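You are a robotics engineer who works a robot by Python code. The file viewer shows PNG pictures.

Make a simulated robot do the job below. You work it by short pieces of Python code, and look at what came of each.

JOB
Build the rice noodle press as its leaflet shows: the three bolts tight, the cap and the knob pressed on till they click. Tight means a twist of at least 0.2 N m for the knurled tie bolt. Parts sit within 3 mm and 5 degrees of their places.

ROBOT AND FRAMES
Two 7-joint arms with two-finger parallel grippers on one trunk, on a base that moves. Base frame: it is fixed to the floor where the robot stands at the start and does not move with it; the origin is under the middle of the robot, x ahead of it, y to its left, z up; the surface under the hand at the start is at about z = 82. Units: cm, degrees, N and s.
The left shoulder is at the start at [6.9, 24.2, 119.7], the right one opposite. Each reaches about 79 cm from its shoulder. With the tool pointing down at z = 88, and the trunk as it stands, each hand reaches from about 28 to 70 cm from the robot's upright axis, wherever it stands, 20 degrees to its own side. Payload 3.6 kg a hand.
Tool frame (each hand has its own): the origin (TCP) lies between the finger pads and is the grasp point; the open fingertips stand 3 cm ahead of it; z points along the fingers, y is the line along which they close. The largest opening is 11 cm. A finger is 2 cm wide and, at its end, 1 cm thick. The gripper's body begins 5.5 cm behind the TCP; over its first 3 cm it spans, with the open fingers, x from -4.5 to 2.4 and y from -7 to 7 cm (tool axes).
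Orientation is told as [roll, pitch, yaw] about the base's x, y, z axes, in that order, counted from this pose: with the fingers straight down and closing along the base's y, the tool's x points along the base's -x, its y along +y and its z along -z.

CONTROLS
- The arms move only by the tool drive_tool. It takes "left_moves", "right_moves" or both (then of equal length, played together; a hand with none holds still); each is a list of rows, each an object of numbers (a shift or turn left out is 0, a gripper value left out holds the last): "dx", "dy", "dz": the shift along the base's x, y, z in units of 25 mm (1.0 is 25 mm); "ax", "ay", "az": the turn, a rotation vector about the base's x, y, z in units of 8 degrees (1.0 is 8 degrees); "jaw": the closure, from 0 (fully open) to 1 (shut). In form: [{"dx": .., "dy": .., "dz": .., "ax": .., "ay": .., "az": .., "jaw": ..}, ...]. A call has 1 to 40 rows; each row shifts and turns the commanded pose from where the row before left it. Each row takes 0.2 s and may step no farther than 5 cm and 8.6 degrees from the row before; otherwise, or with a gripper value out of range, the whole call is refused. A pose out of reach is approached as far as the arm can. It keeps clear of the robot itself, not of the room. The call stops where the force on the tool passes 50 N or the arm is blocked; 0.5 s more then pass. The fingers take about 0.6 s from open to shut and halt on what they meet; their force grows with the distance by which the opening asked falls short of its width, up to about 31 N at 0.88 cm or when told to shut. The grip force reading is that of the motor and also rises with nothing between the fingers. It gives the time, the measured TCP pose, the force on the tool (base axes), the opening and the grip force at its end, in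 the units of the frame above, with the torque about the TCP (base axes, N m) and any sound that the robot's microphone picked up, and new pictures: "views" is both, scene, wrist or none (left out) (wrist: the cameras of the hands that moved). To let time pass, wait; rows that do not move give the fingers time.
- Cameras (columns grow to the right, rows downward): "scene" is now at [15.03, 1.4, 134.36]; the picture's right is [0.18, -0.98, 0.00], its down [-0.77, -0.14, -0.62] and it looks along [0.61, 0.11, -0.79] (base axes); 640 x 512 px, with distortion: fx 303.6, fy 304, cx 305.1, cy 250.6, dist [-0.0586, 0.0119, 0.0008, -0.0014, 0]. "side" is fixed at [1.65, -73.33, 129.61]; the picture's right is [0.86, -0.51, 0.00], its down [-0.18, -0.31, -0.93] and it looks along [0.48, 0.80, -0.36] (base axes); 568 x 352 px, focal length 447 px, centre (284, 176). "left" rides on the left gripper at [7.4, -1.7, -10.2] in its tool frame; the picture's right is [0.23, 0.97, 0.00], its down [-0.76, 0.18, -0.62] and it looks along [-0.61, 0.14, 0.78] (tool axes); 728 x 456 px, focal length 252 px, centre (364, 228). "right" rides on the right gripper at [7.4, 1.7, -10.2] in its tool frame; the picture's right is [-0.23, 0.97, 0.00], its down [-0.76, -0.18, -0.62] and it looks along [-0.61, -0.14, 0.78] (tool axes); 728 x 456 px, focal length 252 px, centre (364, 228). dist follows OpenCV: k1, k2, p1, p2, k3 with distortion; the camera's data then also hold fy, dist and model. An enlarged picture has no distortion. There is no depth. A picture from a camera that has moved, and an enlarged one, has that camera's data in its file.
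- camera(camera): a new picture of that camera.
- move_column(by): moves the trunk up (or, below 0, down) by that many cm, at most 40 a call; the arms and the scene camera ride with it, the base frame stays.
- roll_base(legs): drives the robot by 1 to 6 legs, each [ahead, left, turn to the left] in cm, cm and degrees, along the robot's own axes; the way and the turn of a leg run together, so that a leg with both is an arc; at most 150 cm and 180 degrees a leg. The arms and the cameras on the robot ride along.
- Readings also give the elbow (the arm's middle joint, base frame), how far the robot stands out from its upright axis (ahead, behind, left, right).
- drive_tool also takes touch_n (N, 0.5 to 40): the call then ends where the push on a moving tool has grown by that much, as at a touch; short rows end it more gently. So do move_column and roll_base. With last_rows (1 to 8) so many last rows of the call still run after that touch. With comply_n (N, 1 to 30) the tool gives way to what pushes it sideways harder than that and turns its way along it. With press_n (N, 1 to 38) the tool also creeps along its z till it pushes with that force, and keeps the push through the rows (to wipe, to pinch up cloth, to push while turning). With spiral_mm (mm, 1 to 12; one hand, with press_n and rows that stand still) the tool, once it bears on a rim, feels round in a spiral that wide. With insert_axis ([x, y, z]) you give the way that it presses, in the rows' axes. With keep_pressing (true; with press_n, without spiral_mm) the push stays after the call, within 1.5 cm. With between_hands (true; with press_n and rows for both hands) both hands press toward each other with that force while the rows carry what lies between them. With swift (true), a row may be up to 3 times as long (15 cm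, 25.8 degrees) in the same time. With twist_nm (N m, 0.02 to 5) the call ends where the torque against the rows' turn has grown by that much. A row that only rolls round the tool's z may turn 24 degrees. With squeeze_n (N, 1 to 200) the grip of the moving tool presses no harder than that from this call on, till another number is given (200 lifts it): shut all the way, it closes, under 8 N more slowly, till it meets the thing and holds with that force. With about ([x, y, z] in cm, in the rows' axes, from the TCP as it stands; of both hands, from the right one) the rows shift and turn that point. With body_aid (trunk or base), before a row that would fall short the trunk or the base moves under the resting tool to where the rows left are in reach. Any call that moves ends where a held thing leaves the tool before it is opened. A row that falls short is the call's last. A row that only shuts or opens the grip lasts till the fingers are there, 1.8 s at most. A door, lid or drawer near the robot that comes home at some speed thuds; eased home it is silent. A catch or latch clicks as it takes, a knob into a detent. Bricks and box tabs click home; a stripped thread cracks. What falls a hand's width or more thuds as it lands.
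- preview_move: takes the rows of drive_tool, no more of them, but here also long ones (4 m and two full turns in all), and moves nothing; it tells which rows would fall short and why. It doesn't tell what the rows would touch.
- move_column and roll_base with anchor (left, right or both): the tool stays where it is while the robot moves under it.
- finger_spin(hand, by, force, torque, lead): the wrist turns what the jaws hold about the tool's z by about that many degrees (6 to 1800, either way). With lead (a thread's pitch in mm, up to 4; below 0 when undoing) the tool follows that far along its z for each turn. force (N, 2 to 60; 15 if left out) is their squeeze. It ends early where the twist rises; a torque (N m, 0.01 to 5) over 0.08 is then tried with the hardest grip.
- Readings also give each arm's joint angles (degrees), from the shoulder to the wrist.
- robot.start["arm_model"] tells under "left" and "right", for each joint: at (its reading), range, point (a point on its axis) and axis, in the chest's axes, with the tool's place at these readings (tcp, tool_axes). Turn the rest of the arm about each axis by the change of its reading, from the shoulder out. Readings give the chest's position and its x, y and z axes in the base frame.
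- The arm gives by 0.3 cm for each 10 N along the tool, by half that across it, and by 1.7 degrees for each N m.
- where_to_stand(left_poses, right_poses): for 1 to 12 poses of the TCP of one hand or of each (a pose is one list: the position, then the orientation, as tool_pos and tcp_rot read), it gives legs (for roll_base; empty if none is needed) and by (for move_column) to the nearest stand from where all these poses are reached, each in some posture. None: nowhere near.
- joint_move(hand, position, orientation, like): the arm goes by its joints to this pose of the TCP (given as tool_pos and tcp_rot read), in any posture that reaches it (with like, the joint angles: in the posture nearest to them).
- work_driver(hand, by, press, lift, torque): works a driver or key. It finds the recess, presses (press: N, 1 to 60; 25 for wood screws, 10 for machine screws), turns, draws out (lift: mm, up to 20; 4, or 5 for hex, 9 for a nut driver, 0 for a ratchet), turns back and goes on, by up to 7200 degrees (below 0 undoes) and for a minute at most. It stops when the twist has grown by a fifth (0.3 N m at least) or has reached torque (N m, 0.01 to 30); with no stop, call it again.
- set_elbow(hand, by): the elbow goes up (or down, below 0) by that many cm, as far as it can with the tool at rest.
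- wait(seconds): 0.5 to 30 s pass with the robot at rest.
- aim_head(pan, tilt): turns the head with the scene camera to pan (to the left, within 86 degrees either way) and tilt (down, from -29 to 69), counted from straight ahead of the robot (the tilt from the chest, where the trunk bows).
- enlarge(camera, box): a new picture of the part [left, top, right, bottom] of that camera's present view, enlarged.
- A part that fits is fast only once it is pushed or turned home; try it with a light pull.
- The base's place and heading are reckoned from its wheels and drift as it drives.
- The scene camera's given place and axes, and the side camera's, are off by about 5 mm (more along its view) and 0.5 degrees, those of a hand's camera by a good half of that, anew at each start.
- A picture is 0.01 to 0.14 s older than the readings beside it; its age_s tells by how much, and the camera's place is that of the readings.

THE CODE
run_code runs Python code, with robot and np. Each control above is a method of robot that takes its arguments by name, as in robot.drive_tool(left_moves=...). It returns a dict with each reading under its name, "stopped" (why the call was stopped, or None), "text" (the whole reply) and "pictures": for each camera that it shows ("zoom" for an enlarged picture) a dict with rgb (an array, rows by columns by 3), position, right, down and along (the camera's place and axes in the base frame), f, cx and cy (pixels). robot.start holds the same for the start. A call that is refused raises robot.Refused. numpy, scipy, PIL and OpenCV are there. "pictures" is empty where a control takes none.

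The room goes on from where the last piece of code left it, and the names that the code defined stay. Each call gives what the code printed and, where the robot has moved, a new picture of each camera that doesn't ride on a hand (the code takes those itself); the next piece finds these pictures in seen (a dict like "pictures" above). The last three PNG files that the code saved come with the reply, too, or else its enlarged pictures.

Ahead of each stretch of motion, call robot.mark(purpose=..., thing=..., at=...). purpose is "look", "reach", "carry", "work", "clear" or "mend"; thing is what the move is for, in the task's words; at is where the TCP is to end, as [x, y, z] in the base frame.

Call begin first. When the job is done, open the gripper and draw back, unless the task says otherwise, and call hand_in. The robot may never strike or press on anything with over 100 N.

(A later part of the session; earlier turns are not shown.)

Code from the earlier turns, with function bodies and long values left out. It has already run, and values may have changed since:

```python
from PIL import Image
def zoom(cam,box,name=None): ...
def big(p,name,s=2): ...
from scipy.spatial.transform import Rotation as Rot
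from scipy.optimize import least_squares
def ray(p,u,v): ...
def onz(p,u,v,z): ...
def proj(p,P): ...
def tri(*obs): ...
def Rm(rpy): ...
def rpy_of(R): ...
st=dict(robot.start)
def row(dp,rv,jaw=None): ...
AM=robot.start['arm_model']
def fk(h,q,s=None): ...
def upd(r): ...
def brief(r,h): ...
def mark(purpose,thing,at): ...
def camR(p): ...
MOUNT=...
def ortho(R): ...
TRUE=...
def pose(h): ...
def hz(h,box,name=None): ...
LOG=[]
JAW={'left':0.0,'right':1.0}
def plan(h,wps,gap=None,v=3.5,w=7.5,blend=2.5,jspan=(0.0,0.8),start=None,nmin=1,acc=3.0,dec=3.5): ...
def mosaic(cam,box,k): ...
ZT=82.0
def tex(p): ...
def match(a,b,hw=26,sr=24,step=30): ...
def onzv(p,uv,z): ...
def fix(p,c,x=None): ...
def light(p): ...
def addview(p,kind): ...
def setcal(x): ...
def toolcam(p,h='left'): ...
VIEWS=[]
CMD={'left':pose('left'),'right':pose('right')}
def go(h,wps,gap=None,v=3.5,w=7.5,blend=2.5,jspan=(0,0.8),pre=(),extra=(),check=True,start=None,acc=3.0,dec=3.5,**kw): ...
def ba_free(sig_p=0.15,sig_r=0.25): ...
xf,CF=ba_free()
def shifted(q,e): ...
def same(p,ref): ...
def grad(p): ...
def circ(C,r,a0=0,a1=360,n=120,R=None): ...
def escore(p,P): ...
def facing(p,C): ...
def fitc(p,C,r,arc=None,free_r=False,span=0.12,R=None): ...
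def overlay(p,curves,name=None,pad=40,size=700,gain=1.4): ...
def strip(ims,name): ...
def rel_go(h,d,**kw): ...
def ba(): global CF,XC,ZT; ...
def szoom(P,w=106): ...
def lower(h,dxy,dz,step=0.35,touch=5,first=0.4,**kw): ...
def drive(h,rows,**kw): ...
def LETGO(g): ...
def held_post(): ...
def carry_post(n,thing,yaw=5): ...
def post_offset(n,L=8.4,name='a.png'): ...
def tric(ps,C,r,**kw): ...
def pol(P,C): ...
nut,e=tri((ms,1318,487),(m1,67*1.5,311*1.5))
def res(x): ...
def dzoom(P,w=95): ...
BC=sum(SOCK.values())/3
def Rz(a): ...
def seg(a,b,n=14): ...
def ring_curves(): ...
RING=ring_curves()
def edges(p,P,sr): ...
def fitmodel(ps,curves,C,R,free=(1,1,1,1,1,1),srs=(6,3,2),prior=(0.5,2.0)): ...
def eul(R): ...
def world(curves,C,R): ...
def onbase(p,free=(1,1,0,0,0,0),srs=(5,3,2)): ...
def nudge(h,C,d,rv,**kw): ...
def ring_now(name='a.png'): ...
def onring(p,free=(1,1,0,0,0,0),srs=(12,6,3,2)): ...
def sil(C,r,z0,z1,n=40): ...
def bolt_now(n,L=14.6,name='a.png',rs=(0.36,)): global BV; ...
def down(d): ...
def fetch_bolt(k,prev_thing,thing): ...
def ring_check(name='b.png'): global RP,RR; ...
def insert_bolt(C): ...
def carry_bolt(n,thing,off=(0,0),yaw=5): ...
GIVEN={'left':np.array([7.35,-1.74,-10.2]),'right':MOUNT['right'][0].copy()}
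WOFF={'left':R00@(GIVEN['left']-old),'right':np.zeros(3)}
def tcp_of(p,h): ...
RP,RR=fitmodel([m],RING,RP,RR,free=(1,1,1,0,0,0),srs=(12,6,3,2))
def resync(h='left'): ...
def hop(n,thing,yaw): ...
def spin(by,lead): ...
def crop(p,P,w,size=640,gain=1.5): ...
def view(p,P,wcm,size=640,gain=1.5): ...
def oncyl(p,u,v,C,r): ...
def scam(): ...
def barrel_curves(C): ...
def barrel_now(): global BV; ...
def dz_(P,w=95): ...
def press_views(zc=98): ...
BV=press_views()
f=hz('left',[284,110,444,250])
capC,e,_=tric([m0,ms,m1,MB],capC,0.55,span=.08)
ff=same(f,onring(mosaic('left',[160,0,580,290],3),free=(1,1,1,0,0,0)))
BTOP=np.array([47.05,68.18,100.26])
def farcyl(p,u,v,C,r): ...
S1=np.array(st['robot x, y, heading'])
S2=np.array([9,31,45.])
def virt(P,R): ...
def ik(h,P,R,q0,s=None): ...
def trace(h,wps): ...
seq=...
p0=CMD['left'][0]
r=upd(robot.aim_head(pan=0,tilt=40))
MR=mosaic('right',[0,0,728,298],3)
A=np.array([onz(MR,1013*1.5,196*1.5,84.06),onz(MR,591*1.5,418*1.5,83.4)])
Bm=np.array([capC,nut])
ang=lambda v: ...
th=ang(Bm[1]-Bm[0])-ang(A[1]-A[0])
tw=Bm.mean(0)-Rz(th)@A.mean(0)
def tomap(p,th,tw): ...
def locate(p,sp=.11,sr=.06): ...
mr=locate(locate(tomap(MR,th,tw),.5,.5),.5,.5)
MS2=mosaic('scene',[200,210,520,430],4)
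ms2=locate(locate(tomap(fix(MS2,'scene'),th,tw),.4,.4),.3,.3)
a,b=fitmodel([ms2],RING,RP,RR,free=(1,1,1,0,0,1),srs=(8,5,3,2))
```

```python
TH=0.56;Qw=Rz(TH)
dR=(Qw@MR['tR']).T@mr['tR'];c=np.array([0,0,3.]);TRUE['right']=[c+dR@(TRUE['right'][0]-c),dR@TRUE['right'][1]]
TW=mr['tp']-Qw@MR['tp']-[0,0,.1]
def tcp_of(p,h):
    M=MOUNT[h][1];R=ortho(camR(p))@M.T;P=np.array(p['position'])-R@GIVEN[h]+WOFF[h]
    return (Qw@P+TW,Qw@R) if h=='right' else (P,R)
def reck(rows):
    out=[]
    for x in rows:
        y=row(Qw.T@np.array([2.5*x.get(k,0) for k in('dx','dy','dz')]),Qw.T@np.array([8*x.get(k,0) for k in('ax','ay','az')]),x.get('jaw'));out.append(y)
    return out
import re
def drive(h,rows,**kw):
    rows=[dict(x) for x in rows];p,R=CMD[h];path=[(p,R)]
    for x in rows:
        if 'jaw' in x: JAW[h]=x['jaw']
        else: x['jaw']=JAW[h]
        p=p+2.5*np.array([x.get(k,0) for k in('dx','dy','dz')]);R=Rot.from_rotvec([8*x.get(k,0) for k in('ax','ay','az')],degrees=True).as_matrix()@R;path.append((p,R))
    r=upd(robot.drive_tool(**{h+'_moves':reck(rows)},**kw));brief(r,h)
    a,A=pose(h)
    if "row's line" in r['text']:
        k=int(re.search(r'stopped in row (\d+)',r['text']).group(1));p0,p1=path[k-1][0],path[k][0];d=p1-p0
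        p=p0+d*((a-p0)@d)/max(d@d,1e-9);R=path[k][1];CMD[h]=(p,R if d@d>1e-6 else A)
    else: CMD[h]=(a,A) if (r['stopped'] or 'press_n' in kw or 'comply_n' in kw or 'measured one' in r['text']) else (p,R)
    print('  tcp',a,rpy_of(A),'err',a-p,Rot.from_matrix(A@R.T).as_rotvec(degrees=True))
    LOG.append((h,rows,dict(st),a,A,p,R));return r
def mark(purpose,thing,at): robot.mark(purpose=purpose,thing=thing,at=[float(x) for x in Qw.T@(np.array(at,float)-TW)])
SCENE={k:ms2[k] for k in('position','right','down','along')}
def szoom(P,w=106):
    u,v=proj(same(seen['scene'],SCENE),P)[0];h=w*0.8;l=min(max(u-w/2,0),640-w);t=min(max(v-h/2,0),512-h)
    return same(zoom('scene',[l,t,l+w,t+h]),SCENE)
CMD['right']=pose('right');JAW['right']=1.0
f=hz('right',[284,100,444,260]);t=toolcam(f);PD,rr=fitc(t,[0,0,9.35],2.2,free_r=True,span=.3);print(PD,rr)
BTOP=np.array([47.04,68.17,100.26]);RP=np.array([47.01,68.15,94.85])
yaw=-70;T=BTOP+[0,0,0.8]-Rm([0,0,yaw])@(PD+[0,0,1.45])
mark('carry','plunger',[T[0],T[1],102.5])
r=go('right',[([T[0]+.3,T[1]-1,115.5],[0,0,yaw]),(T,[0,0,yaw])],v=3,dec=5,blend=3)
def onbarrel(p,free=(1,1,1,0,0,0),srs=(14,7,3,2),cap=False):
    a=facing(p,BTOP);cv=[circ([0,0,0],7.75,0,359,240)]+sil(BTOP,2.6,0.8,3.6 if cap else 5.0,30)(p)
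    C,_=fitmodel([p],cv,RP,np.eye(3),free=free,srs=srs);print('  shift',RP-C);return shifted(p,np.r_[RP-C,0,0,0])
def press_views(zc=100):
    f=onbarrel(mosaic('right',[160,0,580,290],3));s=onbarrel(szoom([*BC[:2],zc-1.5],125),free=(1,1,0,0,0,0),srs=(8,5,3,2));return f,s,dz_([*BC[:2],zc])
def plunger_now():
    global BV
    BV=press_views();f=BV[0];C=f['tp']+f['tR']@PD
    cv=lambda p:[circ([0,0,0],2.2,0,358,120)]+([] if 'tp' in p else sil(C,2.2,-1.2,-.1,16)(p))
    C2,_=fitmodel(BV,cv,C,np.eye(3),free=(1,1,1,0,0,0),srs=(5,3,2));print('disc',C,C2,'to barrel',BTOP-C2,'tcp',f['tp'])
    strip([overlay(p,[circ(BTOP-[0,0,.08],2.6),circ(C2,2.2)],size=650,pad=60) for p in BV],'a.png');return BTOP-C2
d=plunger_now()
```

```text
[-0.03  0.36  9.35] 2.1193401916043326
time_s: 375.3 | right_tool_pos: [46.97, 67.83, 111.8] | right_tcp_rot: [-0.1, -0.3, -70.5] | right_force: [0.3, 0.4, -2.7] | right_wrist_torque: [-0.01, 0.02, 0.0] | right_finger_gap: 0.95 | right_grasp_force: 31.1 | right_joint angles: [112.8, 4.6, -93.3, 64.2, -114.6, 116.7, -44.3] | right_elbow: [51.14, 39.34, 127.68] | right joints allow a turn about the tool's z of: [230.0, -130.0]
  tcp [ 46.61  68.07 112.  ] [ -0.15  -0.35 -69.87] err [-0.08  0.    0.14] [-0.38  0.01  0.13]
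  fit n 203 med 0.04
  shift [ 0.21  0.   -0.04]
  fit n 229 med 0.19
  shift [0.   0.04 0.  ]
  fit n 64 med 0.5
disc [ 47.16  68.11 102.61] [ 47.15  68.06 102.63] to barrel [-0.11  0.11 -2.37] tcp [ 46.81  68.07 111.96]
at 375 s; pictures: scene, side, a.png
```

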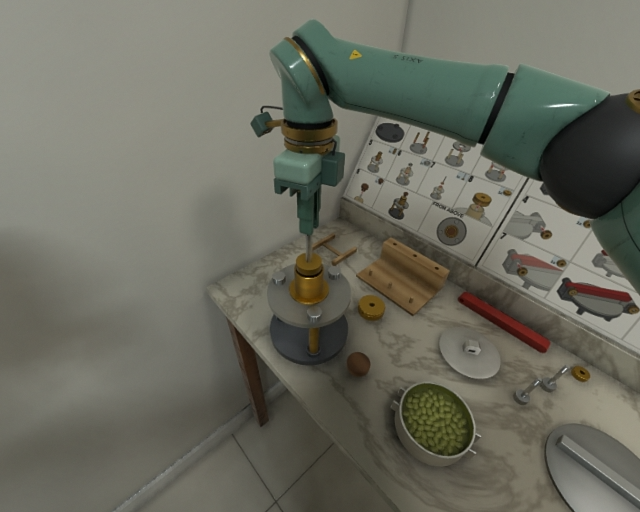

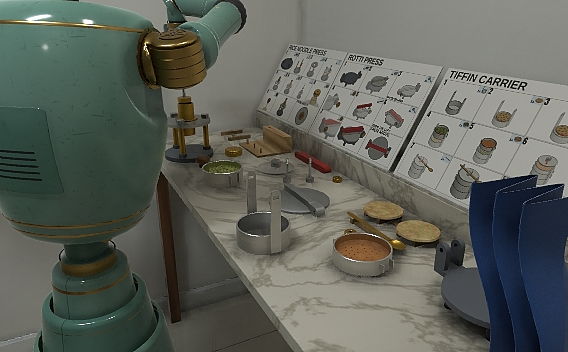

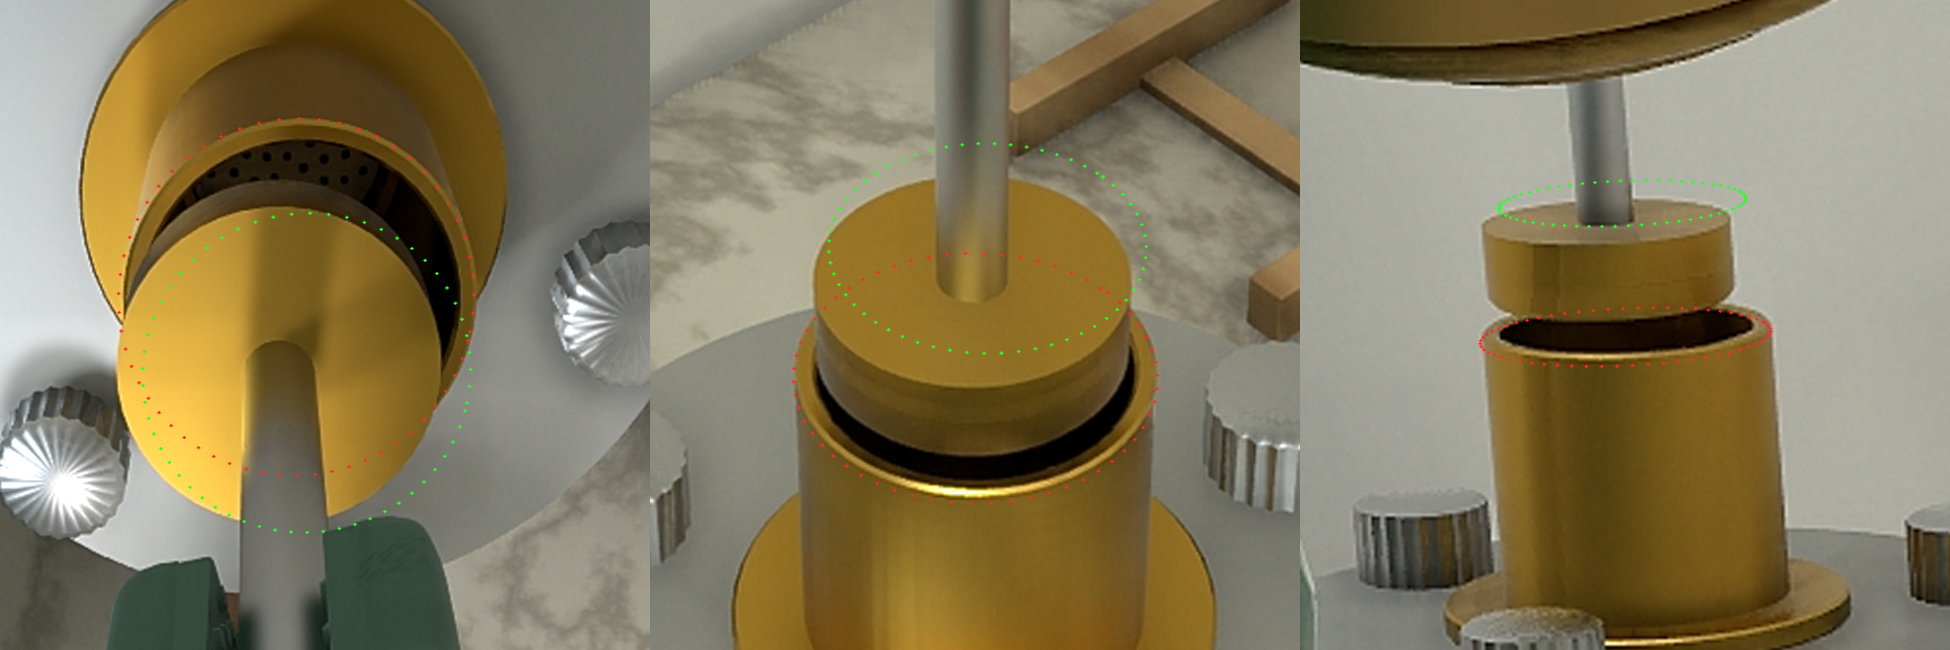

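```python
f,s,dd=BV
C0=f['tp']+f['tR']@[0,0,9.7]
c1,r1=fitc(f,C0,2.2,span=.25,free_r=True);c2,r2=fitc(s,C0,2.2,span=.3,free_r=True)
X,e=tri((f,*proj(f,c1)[0]),(s,*proj(s,c2)[0]));print(c1,r1,c2,r2,X,e)
PD=f['tR'].T@(X-f['tp']);print(PD)
b1,_=fitc(f,BTOP,2.3,arc=(-60,90));b2,_=fitc(s,BTOP,2.3,arc=(-80,80));print(b1,b2,tri((f,*proj(f,b1)[0]),(s,*proj(s,b2)[0])))
def dz_(P,w=95): return shifted(dzoom(P,w),np.array([0,0,-0.12,0,0,0]))
d=plunger_now()
f,s,dd=BV;cv=sil(X,0.5,0.6,5.5);C,R=fitmodel(BV,cv,X,np.eye(3),free=(1,1,0,1,1,0),srs=(5,3,2),prior=(.3,.5));print(C,eul(R))
print(onz(toolcam(f),*(np.array(proj(toolcam(f),[0,0,-1.6])[0])),-1.6))
```

```text
[ 46.79  67.97 102.26] 2.2155864750801135 [ 46.8   68.01 102.26] 2.2008873425946947 [ 46.79  67.98 102.29] [0.01, 0.01]
[-0.02 -0.03  9.67]
[ 47.08  68.23 100.26] [ 47.1   68.22 100.26] (array([ 47.09,  68.23, 100.26]), [0.01, 0.01])
  fit n 204 med 0.06
  shift [ 0.21  0.   -0.04]
  fit n 232 med 0.2
  shift [0.   0.04 0.  ]
  fit n 389 med 0.23
disc [ 46.79  67.98 102.29] [ 46.79  67.99 102.29] to barrel [ 0.25  0.18 -2.03] tcp [ 46.81  68.07 111.96]
  fit n 172 med 0.24
[ 46.78  67.98 102.29] [-0.41  0.21 -0.  ]
[ 0.  -0.  -1.6]
at 375 s; pictures: a.png
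```

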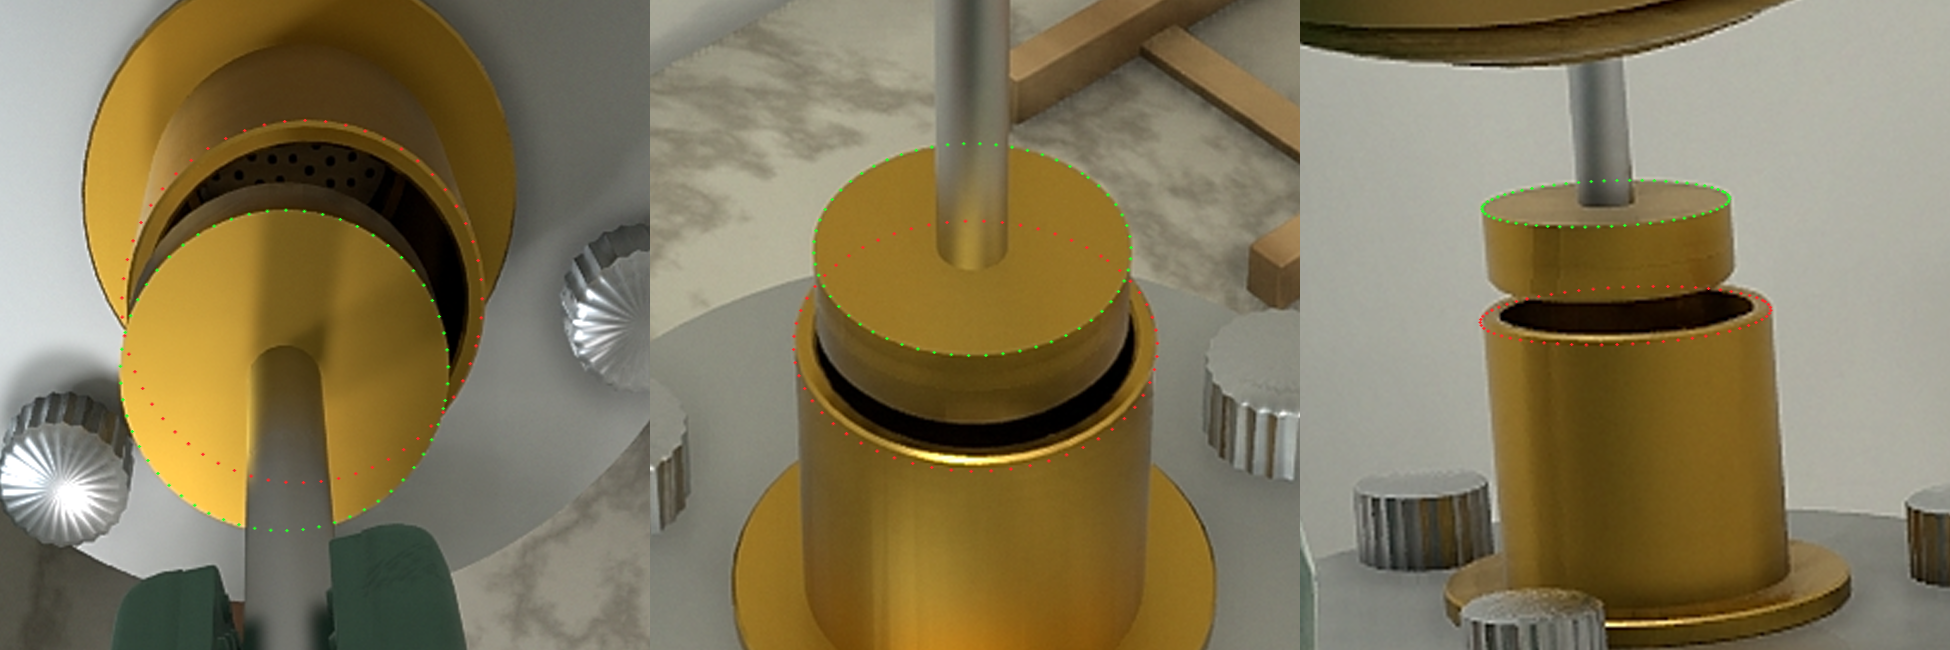

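```python
import inspect
mark('carry','plunger',[47.05,68.27,102.8])
nudge('right',CMD['right'][0],[0.22,0.18,-0.3],[0,0,0])
d=plunger_now()
```

```text
time_s: 375.9 | right_tool_pos: [47.15, 67.91, 111.7] | right_tcp_rot: [-0.2, -0.3, -70.5] | right_force: [-0.4, 0.0, -2.1] | right_wrist_torque: [-0.02, 0.0, 0.0] | right_finger_gap: 0.95 | right_grasp_force: 30.8 | right_joint angles: [112.6, 4.4, -93.4, 63.5, -114.6, 116.5, -44.6] | right_elbow: [51.43, 39.22, 127.68] | right joints allow a turn about the tool's z of: [230.0, -130.0]
  tcp [ 46.74  68.35 111.77] [ -0.16  -0.27 -69.96] err [-0.17  0.09  0.21] [-0.31  0.06  0.04]
  fit n 206 med 0.18
  shift [ 0.24 -0.16 -0.05]
  fit n 232 med 0.2
  shift [0.01 0.03 0.  ]
  fit n 386 med 0.24
disc [ 46.95  68.11 102.05] [ 46.95  68.12 102.06] to barrel [ 0.09  0.05 -1.8 ] tcp [ 46.98  68.19 111.72]
at 376 s; pictures: scene, side, a.png
```

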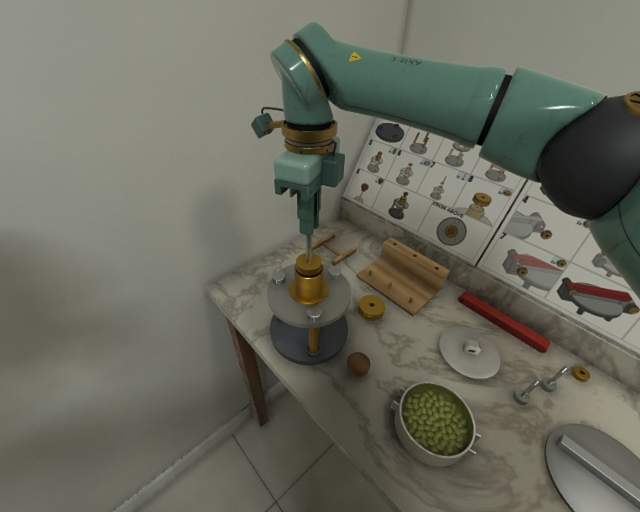

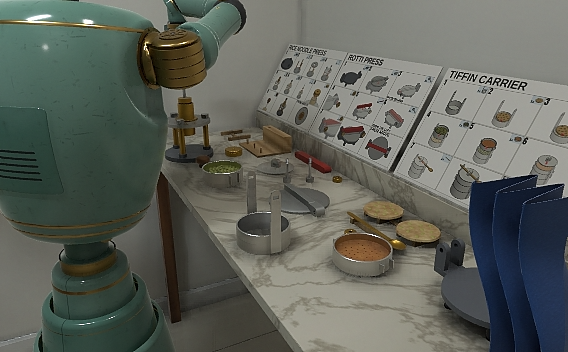

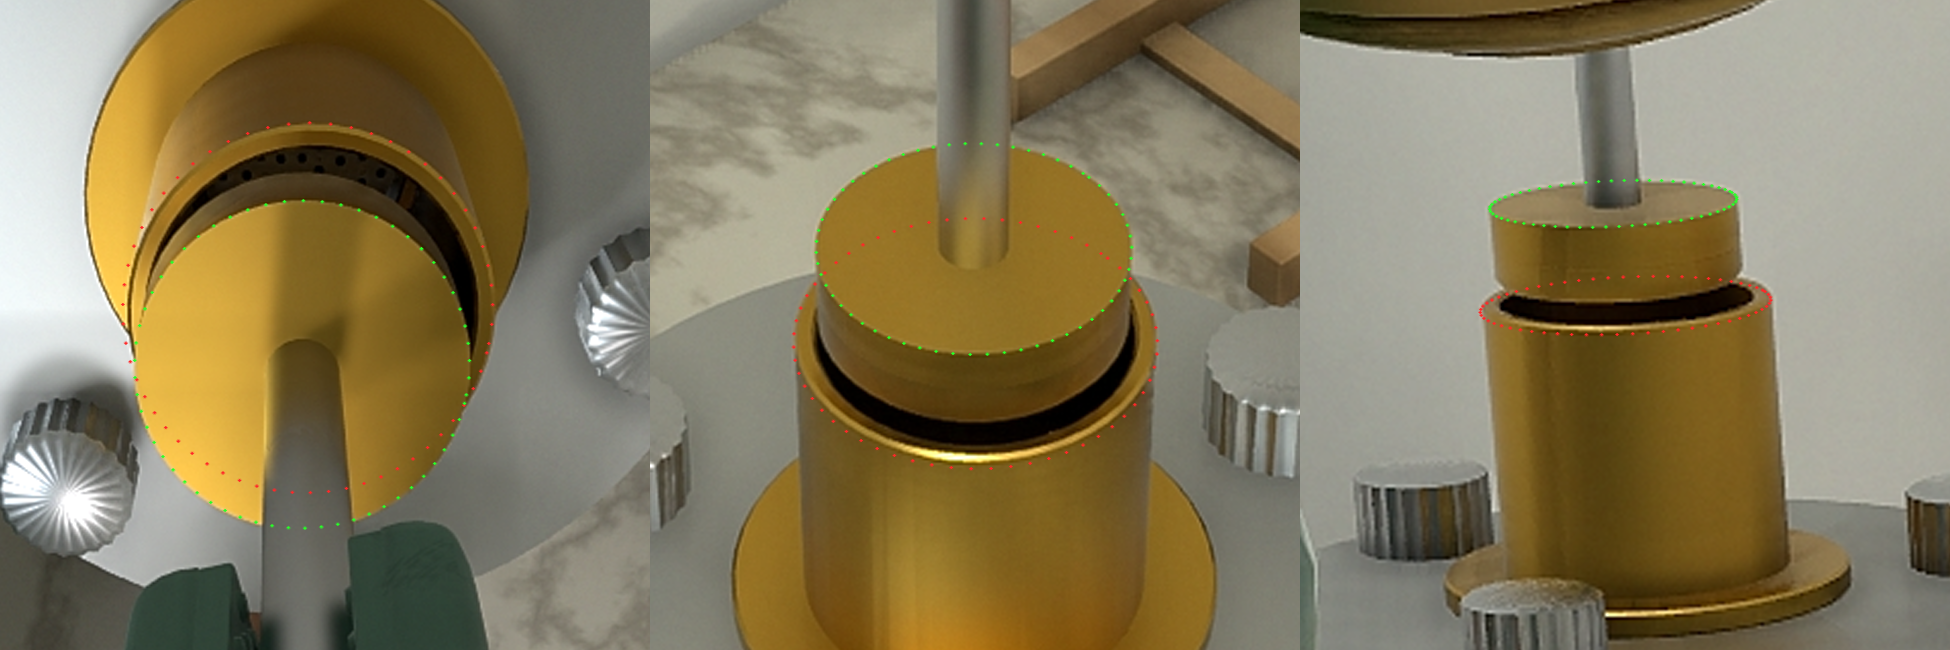

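```python
r=drive('right',[row([0.14,0.10,-0.12],[0,0,0]),down(.15),down(.2),down(.3),down(.4),down(.5),down(.4)],touch_n=4)
d=plunger_now()
```

```text
time_s: 377.7 | right_tool_pos: [47.33, 68.04, 109.52] | right_tcp_rot: [-0.1, -0.3, -70.6] | right_force: [0.2, -0.1, -2.4] | right_wrist_torque: [-0.03, -0.02, -0.02] | right_finger_gap: 0.95 | right_grasp_force: 31.0 | right_joint angles: [110.3, 4.8, -93.7, 64.5, -115.2, 114.2, -43.0] | right_elbow: [51.6, 39.39, 126.58] | right joints allow a turn about the tool's z of: [230.0, -130.0]
  tcp [ 47.03  68.38 109.69] [ -0.08  -0.29 -69.99] err [-0.01  0.03  0.2 ] [-0.3  -0.02  0.01]
  fit n 200 med 0.13
  shift [ 0.11 -0.07 -0.  ]
  fit n 241 med 0.19
  shift [0.01 0.04 0.  ]
  fit n 227 med 0.21
disc [ 47.13  68.23 100.02] [ 47.11  68.25 100.12] to barrel [-0.07 -0.08  0.14] tcp [ 47.15  68.31 109.69]
at 378 s; pictures: scene, side, a.png
```

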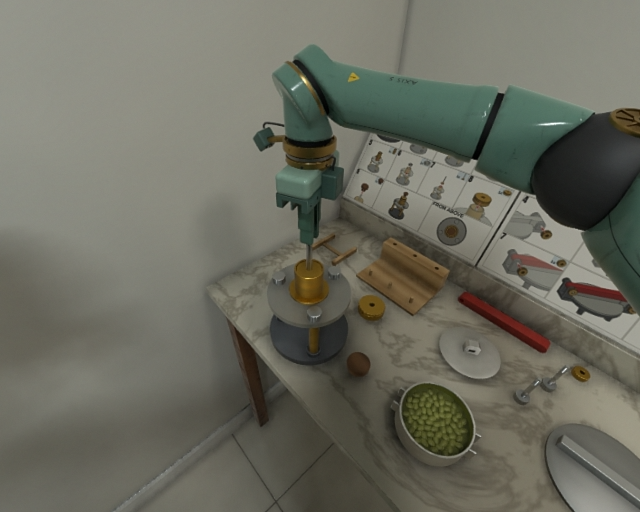

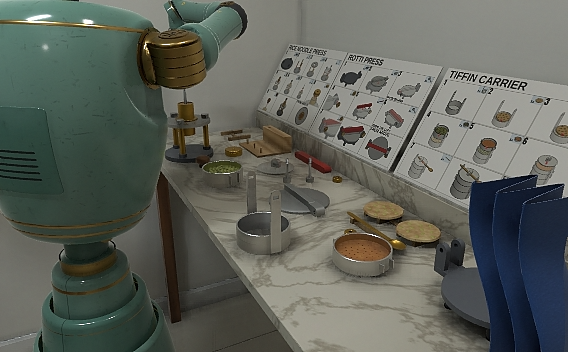

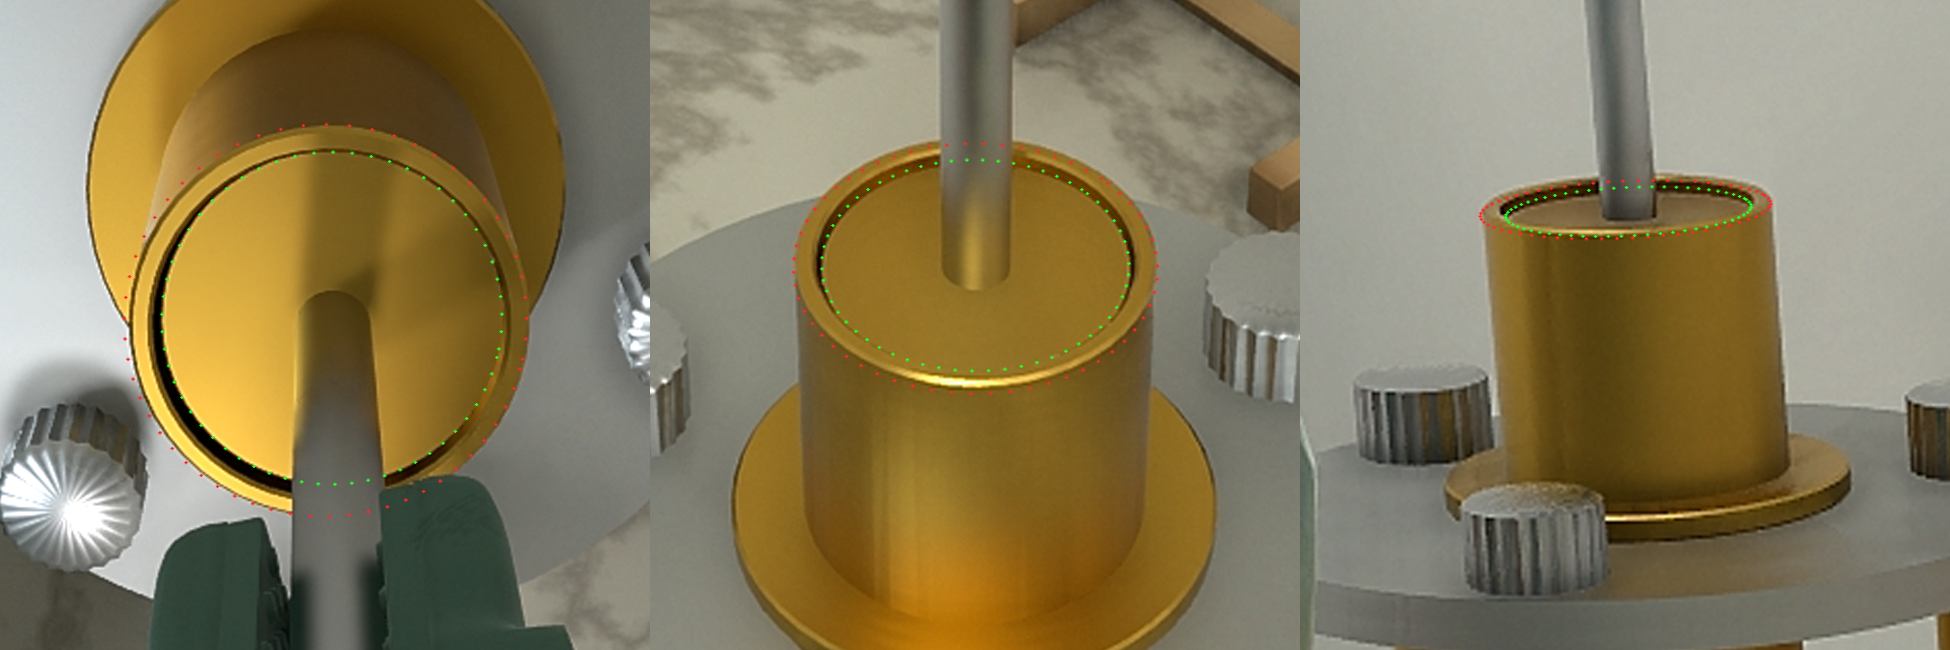

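```python
r=drive('right',[down(.5)]*12+[down(.3),down(.2)]+[down(.12)]*7,touch_n=3.5)
BV=press_views(101.5)
strip([view(p,[47.1,68.2,101],9) for p in BV],'a.png');print(BV[0]['tp'])
```

```text
time_s: 381.9 | right_tool_pos: [47.31, 67.99, 102.7] | right_tcp_rot: [-0.1, -0.3, -70.5] | right_force: [0.3, 0.3, -1.1] | right_wrist_torque: [0.01, 0.02, -0.02] | right_finger_gap: 0.95 | right_grasp_force: 30.8 | right_joint angles: [102.2, 5.9, -93.2, 67.5, -119.7, 108.7, -38.4] | right_elbow: [52.42, 39.19, 121.83] | right joints allow a turn about the tool's z of: [230.0, -130.0] | stopped in row 19 (right hand): the force on the tool changed by as much as was asked; the commanded pose now lies on the row's line, as far along as the tool got
  tcp [ 46.89  68.28 102.85] [ -0.04  -0.36 -69.92] err [-0.15 -0.07  0.  ] [-0.35 -0.09  0.08]
  fit n 178 med 0.23
  shift [ 0.22 -0.05  0.07]
  fit n 208 med 0.36
  shift [-0.02  0.01  0.  ]
Traceback (most recent call last):
  File "code91", line 3, in <module>
    strip([view(p,[47.1,68.2,101],9) for p in BV],'a.png');print(BV[0]['tp'])
    ~~~~~^^^^^^^^^^^^^^^^^^^^^^^^^^^^^^^^^^^^^^^^^^^^^^^^^
  File "code31", line 44, in strip
    def strip(ims,name): Image.fromarray(np.hstack(ims)).save(name)
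                         ~~~~~~~~~~~~~~~^^^^^^^^^^^^^^^^
TypeError: Cannot handle this data type: (1, 1), |O
at 382 s; pictures: scene, side, 775_zoom.png, 776_zoom.png, 777_zoom.png
```

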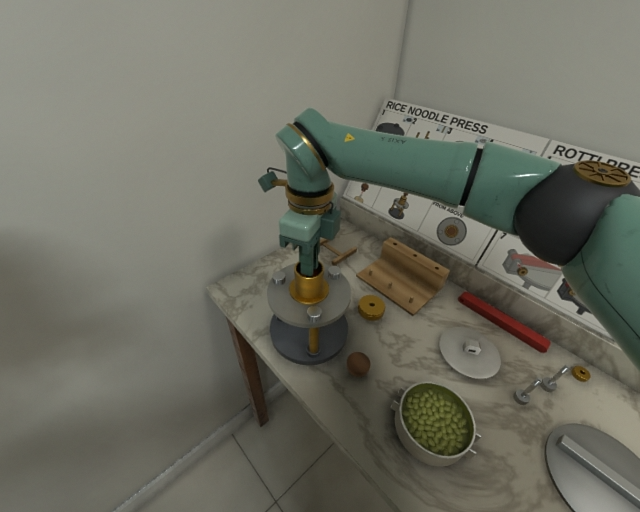

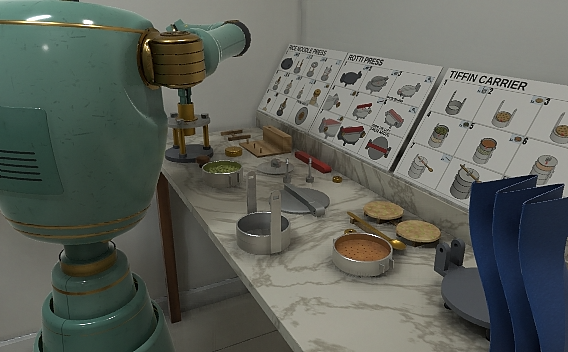

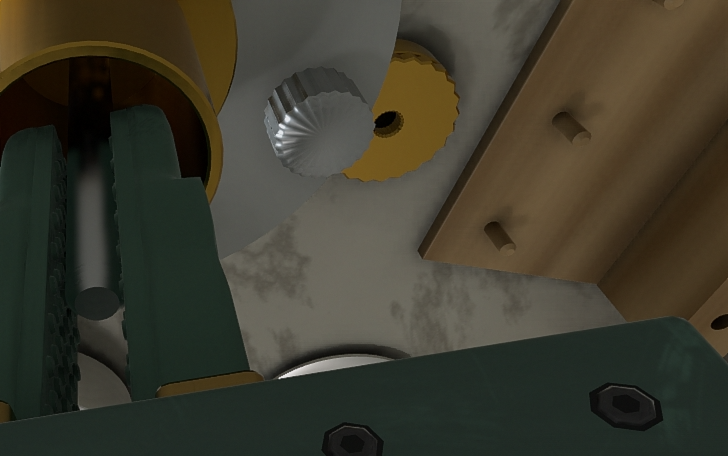

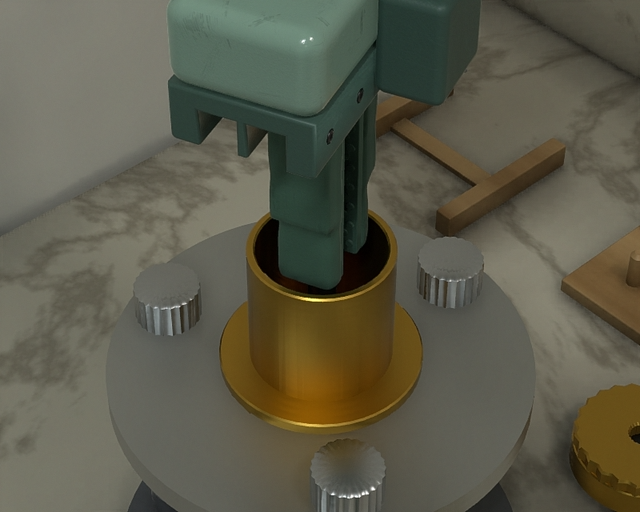

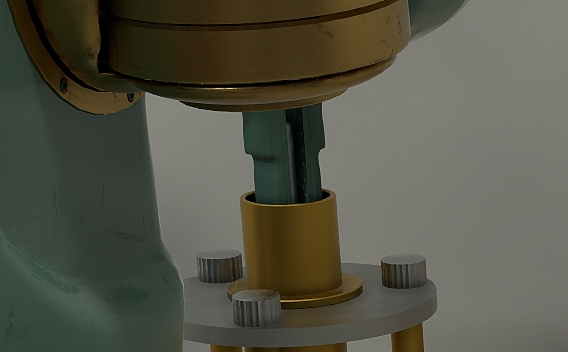

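```python
p0=CMD['right'][0]
wps=[(p0+[0,0,4.2],[0,0,-70]),(p0+[0,0,7.0],[0,0,-75]),([55,65,110],[0,0,-135]),([61.2,62.1,105.5],[0,0,-185]),([60.85,62.18,98],[0,0,-190]),([60.8,62.18,90.5],[0,0,-190])]
rows=plan('right',wps,7.8,3.5,7.5,2.5,(0.3,0.8),start=CMD['right'],acc=3,dec=3.5)
print(len(rows))
p,R=CMD['right']
for x in rows:
    p=p+2.5*np.array([x.get(k,0) for k in('dx','dy','dz')]);R=Rot.from_rotvec([8*x.get(k,0) for k in('ax','ay','az')],degrees=True).as_matrix()@R
    print(p,rpy_of(R),x.get('jaw'))
print(robot.preview_move(right_moves=reck(rows))['text'])
```

```text
25
[ 47.05  68.35 103.19] [  0.   0. -70.] None
[ 47.05  68.35 104.58] [  0.   0. -70.] None
[ 47.05  68.35 107.29] [  0.     0.   -70.43] None
[ 47.31  68.24 109.81] [  0.     0.   -76.88] None
[ 48.27  67.84 109.87] [  0.     0.   -84.24] None
[ 49.25  67.43 109.89] [  0.    0.  -91.6] None
[ 50.22  67.01 109.91] [  0.     0.   -98.96] None
[ 51.2   66.6  109.93] [   0.      0.   -106.32] None
[ 52.17  66.19 109.95] [   0.      0.   -113.68] 0.8389090909090909
[ 53.15  65.78 109.97] [   0.      0.   -121.04] 0.7890909090909091
[ 54.13  65.37 109.98] [   0.     0.  -128.4] 0.7392727272727273
[ 55.09  64.95 109.84] [   0.      0.   -135.76] 0.6894545454545455
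[ 56.01  64.53 109.27] [   0.      0.   -143.13] 0.6396363636363636
[ 56.92  64.1  108.61] [   0.      0.   -150.49] 0.5898181818181818
[ 57.83  63.67 107.94] [  -0.      0.   -157.85] 0.54
[ 58.75  63.25 107.28] [   0.      0.   -165.21] 0.49018181818181816
[ 59.66  62.82 106.62] [   0.      0.   -172.57] 0.4403636363636363
[ 60.57  62.39 105.95] [   0.      0.   -179.93] 0.39054545454545453
[ 61.09  62.14 104.27] [  0.     0.   174.29] 0.34072727272727277
[ 60.99  62.15 101.  ] [  0.   0. 172.] 0.2909090909090909
[60.86 62.18 97.57] [  0.   0. 170.] 0.2909090909090909
[60.82 62.18 94.13] [  0.   0. 170.] 0.2909090909090909
[60.81 62.18 91.92] [  0.   0. 170.] 0.2909090909090909
[60.8  62.18 90.77] [  0.   0. 170.] 0.2909090909090909
[60.8  62.18 90.5 ] [  0.   0. 170.] 0.2909090909090909
every row is in reach
at 382 s; pictures: scene, side
```

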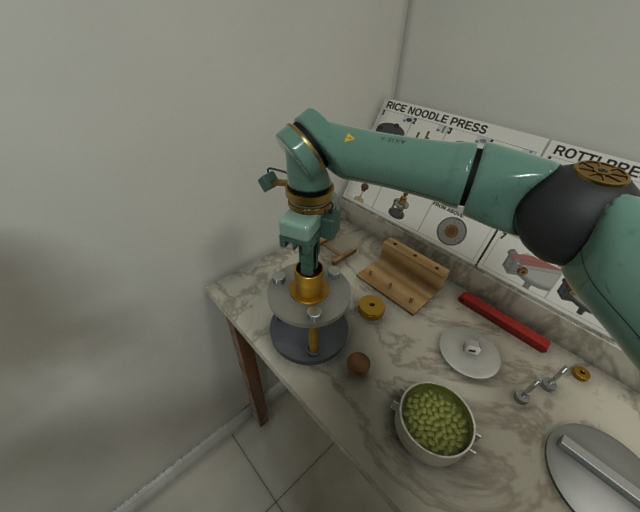

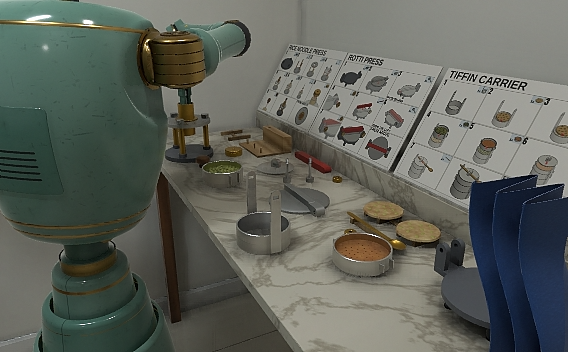

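```python
p0=CMD['right'][0]
mark('clear','plunger',p0+[0,0,6.3])
drive('right',LETGO(1.65))
go('right',[(p0+[0,0,6.3],None)],acc=2.5,dec=1.5)
mark('reach','cap',[60.8,62.18,85.7])
go('right',[([55,65,110],[0,0,-135]),([61.2,62.1,105.5],[0,0,-185]),([60.85,62.18,98],[0,0,-190]),([60.8,62.18,90.0],[0,0,-190])],gap=7.8,jspan=(0.1,0.75))
fc=mosaic('right',[130,0,600,330],3)
sc=szoom(capC,110);dc=dzoom(capC,80)
big(fc,'a.png') if fc['rgb'].shape[1]<1000 else Image.fromarray(fc['rgb']).resize((1400,int(1400*fc['rgb'].shape[0]/fc['rgb'].shape[1]))).save('a.png')
Image.fromarray(sc['rgb']).save('b.png');Image.fromarray(dz_([*BC[:2],101])['rgb']).save('c.png')
```

```text
time_s: 382.9 | right_tool_pos: [47.33, 67.94, 102.7] | right_tcp_rot: [-0.1, -0.3, -70.5] | right_force: [0.4, 0.0, -0.1] | right_mean force: [0.27, -0.21, 0.12] | right_wrist_torque: [0.01, -0.02, 0.01] | right_finger_gap: 1.66 | right_grasp_force: 0.0 | right_joint angles: [102.2, 6.0, -93.2, 67.6, -119.7, 108.7, -38.4] | right_elbow: [52.73, 39.54, 122.33] | right joints allow a turn about the tool's z of: [230.0, -130.0]
  tcp [ 46.92  68.24 102.85] [ -0.05  -0.37 -69.89] err [-0.13 -0.12  0.  ] [-0.37 -0.08  0.1 ]
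time_s: 384.1 | right_tool_pos: [47.44, 67.96, 108.86] | right_tcp_rot: [-0.2, -0.3, -70.5] | right_force: [-0.7, 0.3, -0.4] | right_wrist_torque: [0.01, 0.04, 0.01] | right_finger_gap: 1.66 | right_grasp_force: 0.0 | right_joint angles: [109.5, 5.1, -93.1, 64.8, -116.3, 114.5, -43.1] | right_elbow: [51.74, 39.32, 126.08] | right joints allow a turn about the tool's z of: [230.0, -130.0]
  tcp [ 47.04  68.24 109.34] [ -0.04  -0.37 -69.92] err [-0.01 -0.11  0.19] [-0.37 -0.09  0.08]
time_s: 389.3 | right_tool_pos: [60.99, 61.6, 89.95] | right_tcp_rot: [0.2, 0.0, 169.8] | right_force: [-0.7, 0.7, -0.3] | right_wrist_torque: [0.0, 0.01, -0.02] | right_finger_gap: 7.73 | right_grasp_force: 0.0 | right_joint angles: [82.5, 18.8, -82.5, 60.3, -135.8, 102.6, 64.1] | right_elbow: [56.09, 33.22, 112.35] | right joints allow a turn about the tool's z of: [120.0, -240.0]
  tcp [60.72 62.11 90.06] [  0.1   -0.   170.36] err [-0.08 -0.07  0.06] [-0.1   0.02  0.36]
at 389 s; pictures: scene, side, a.png, b.png, c.png
```

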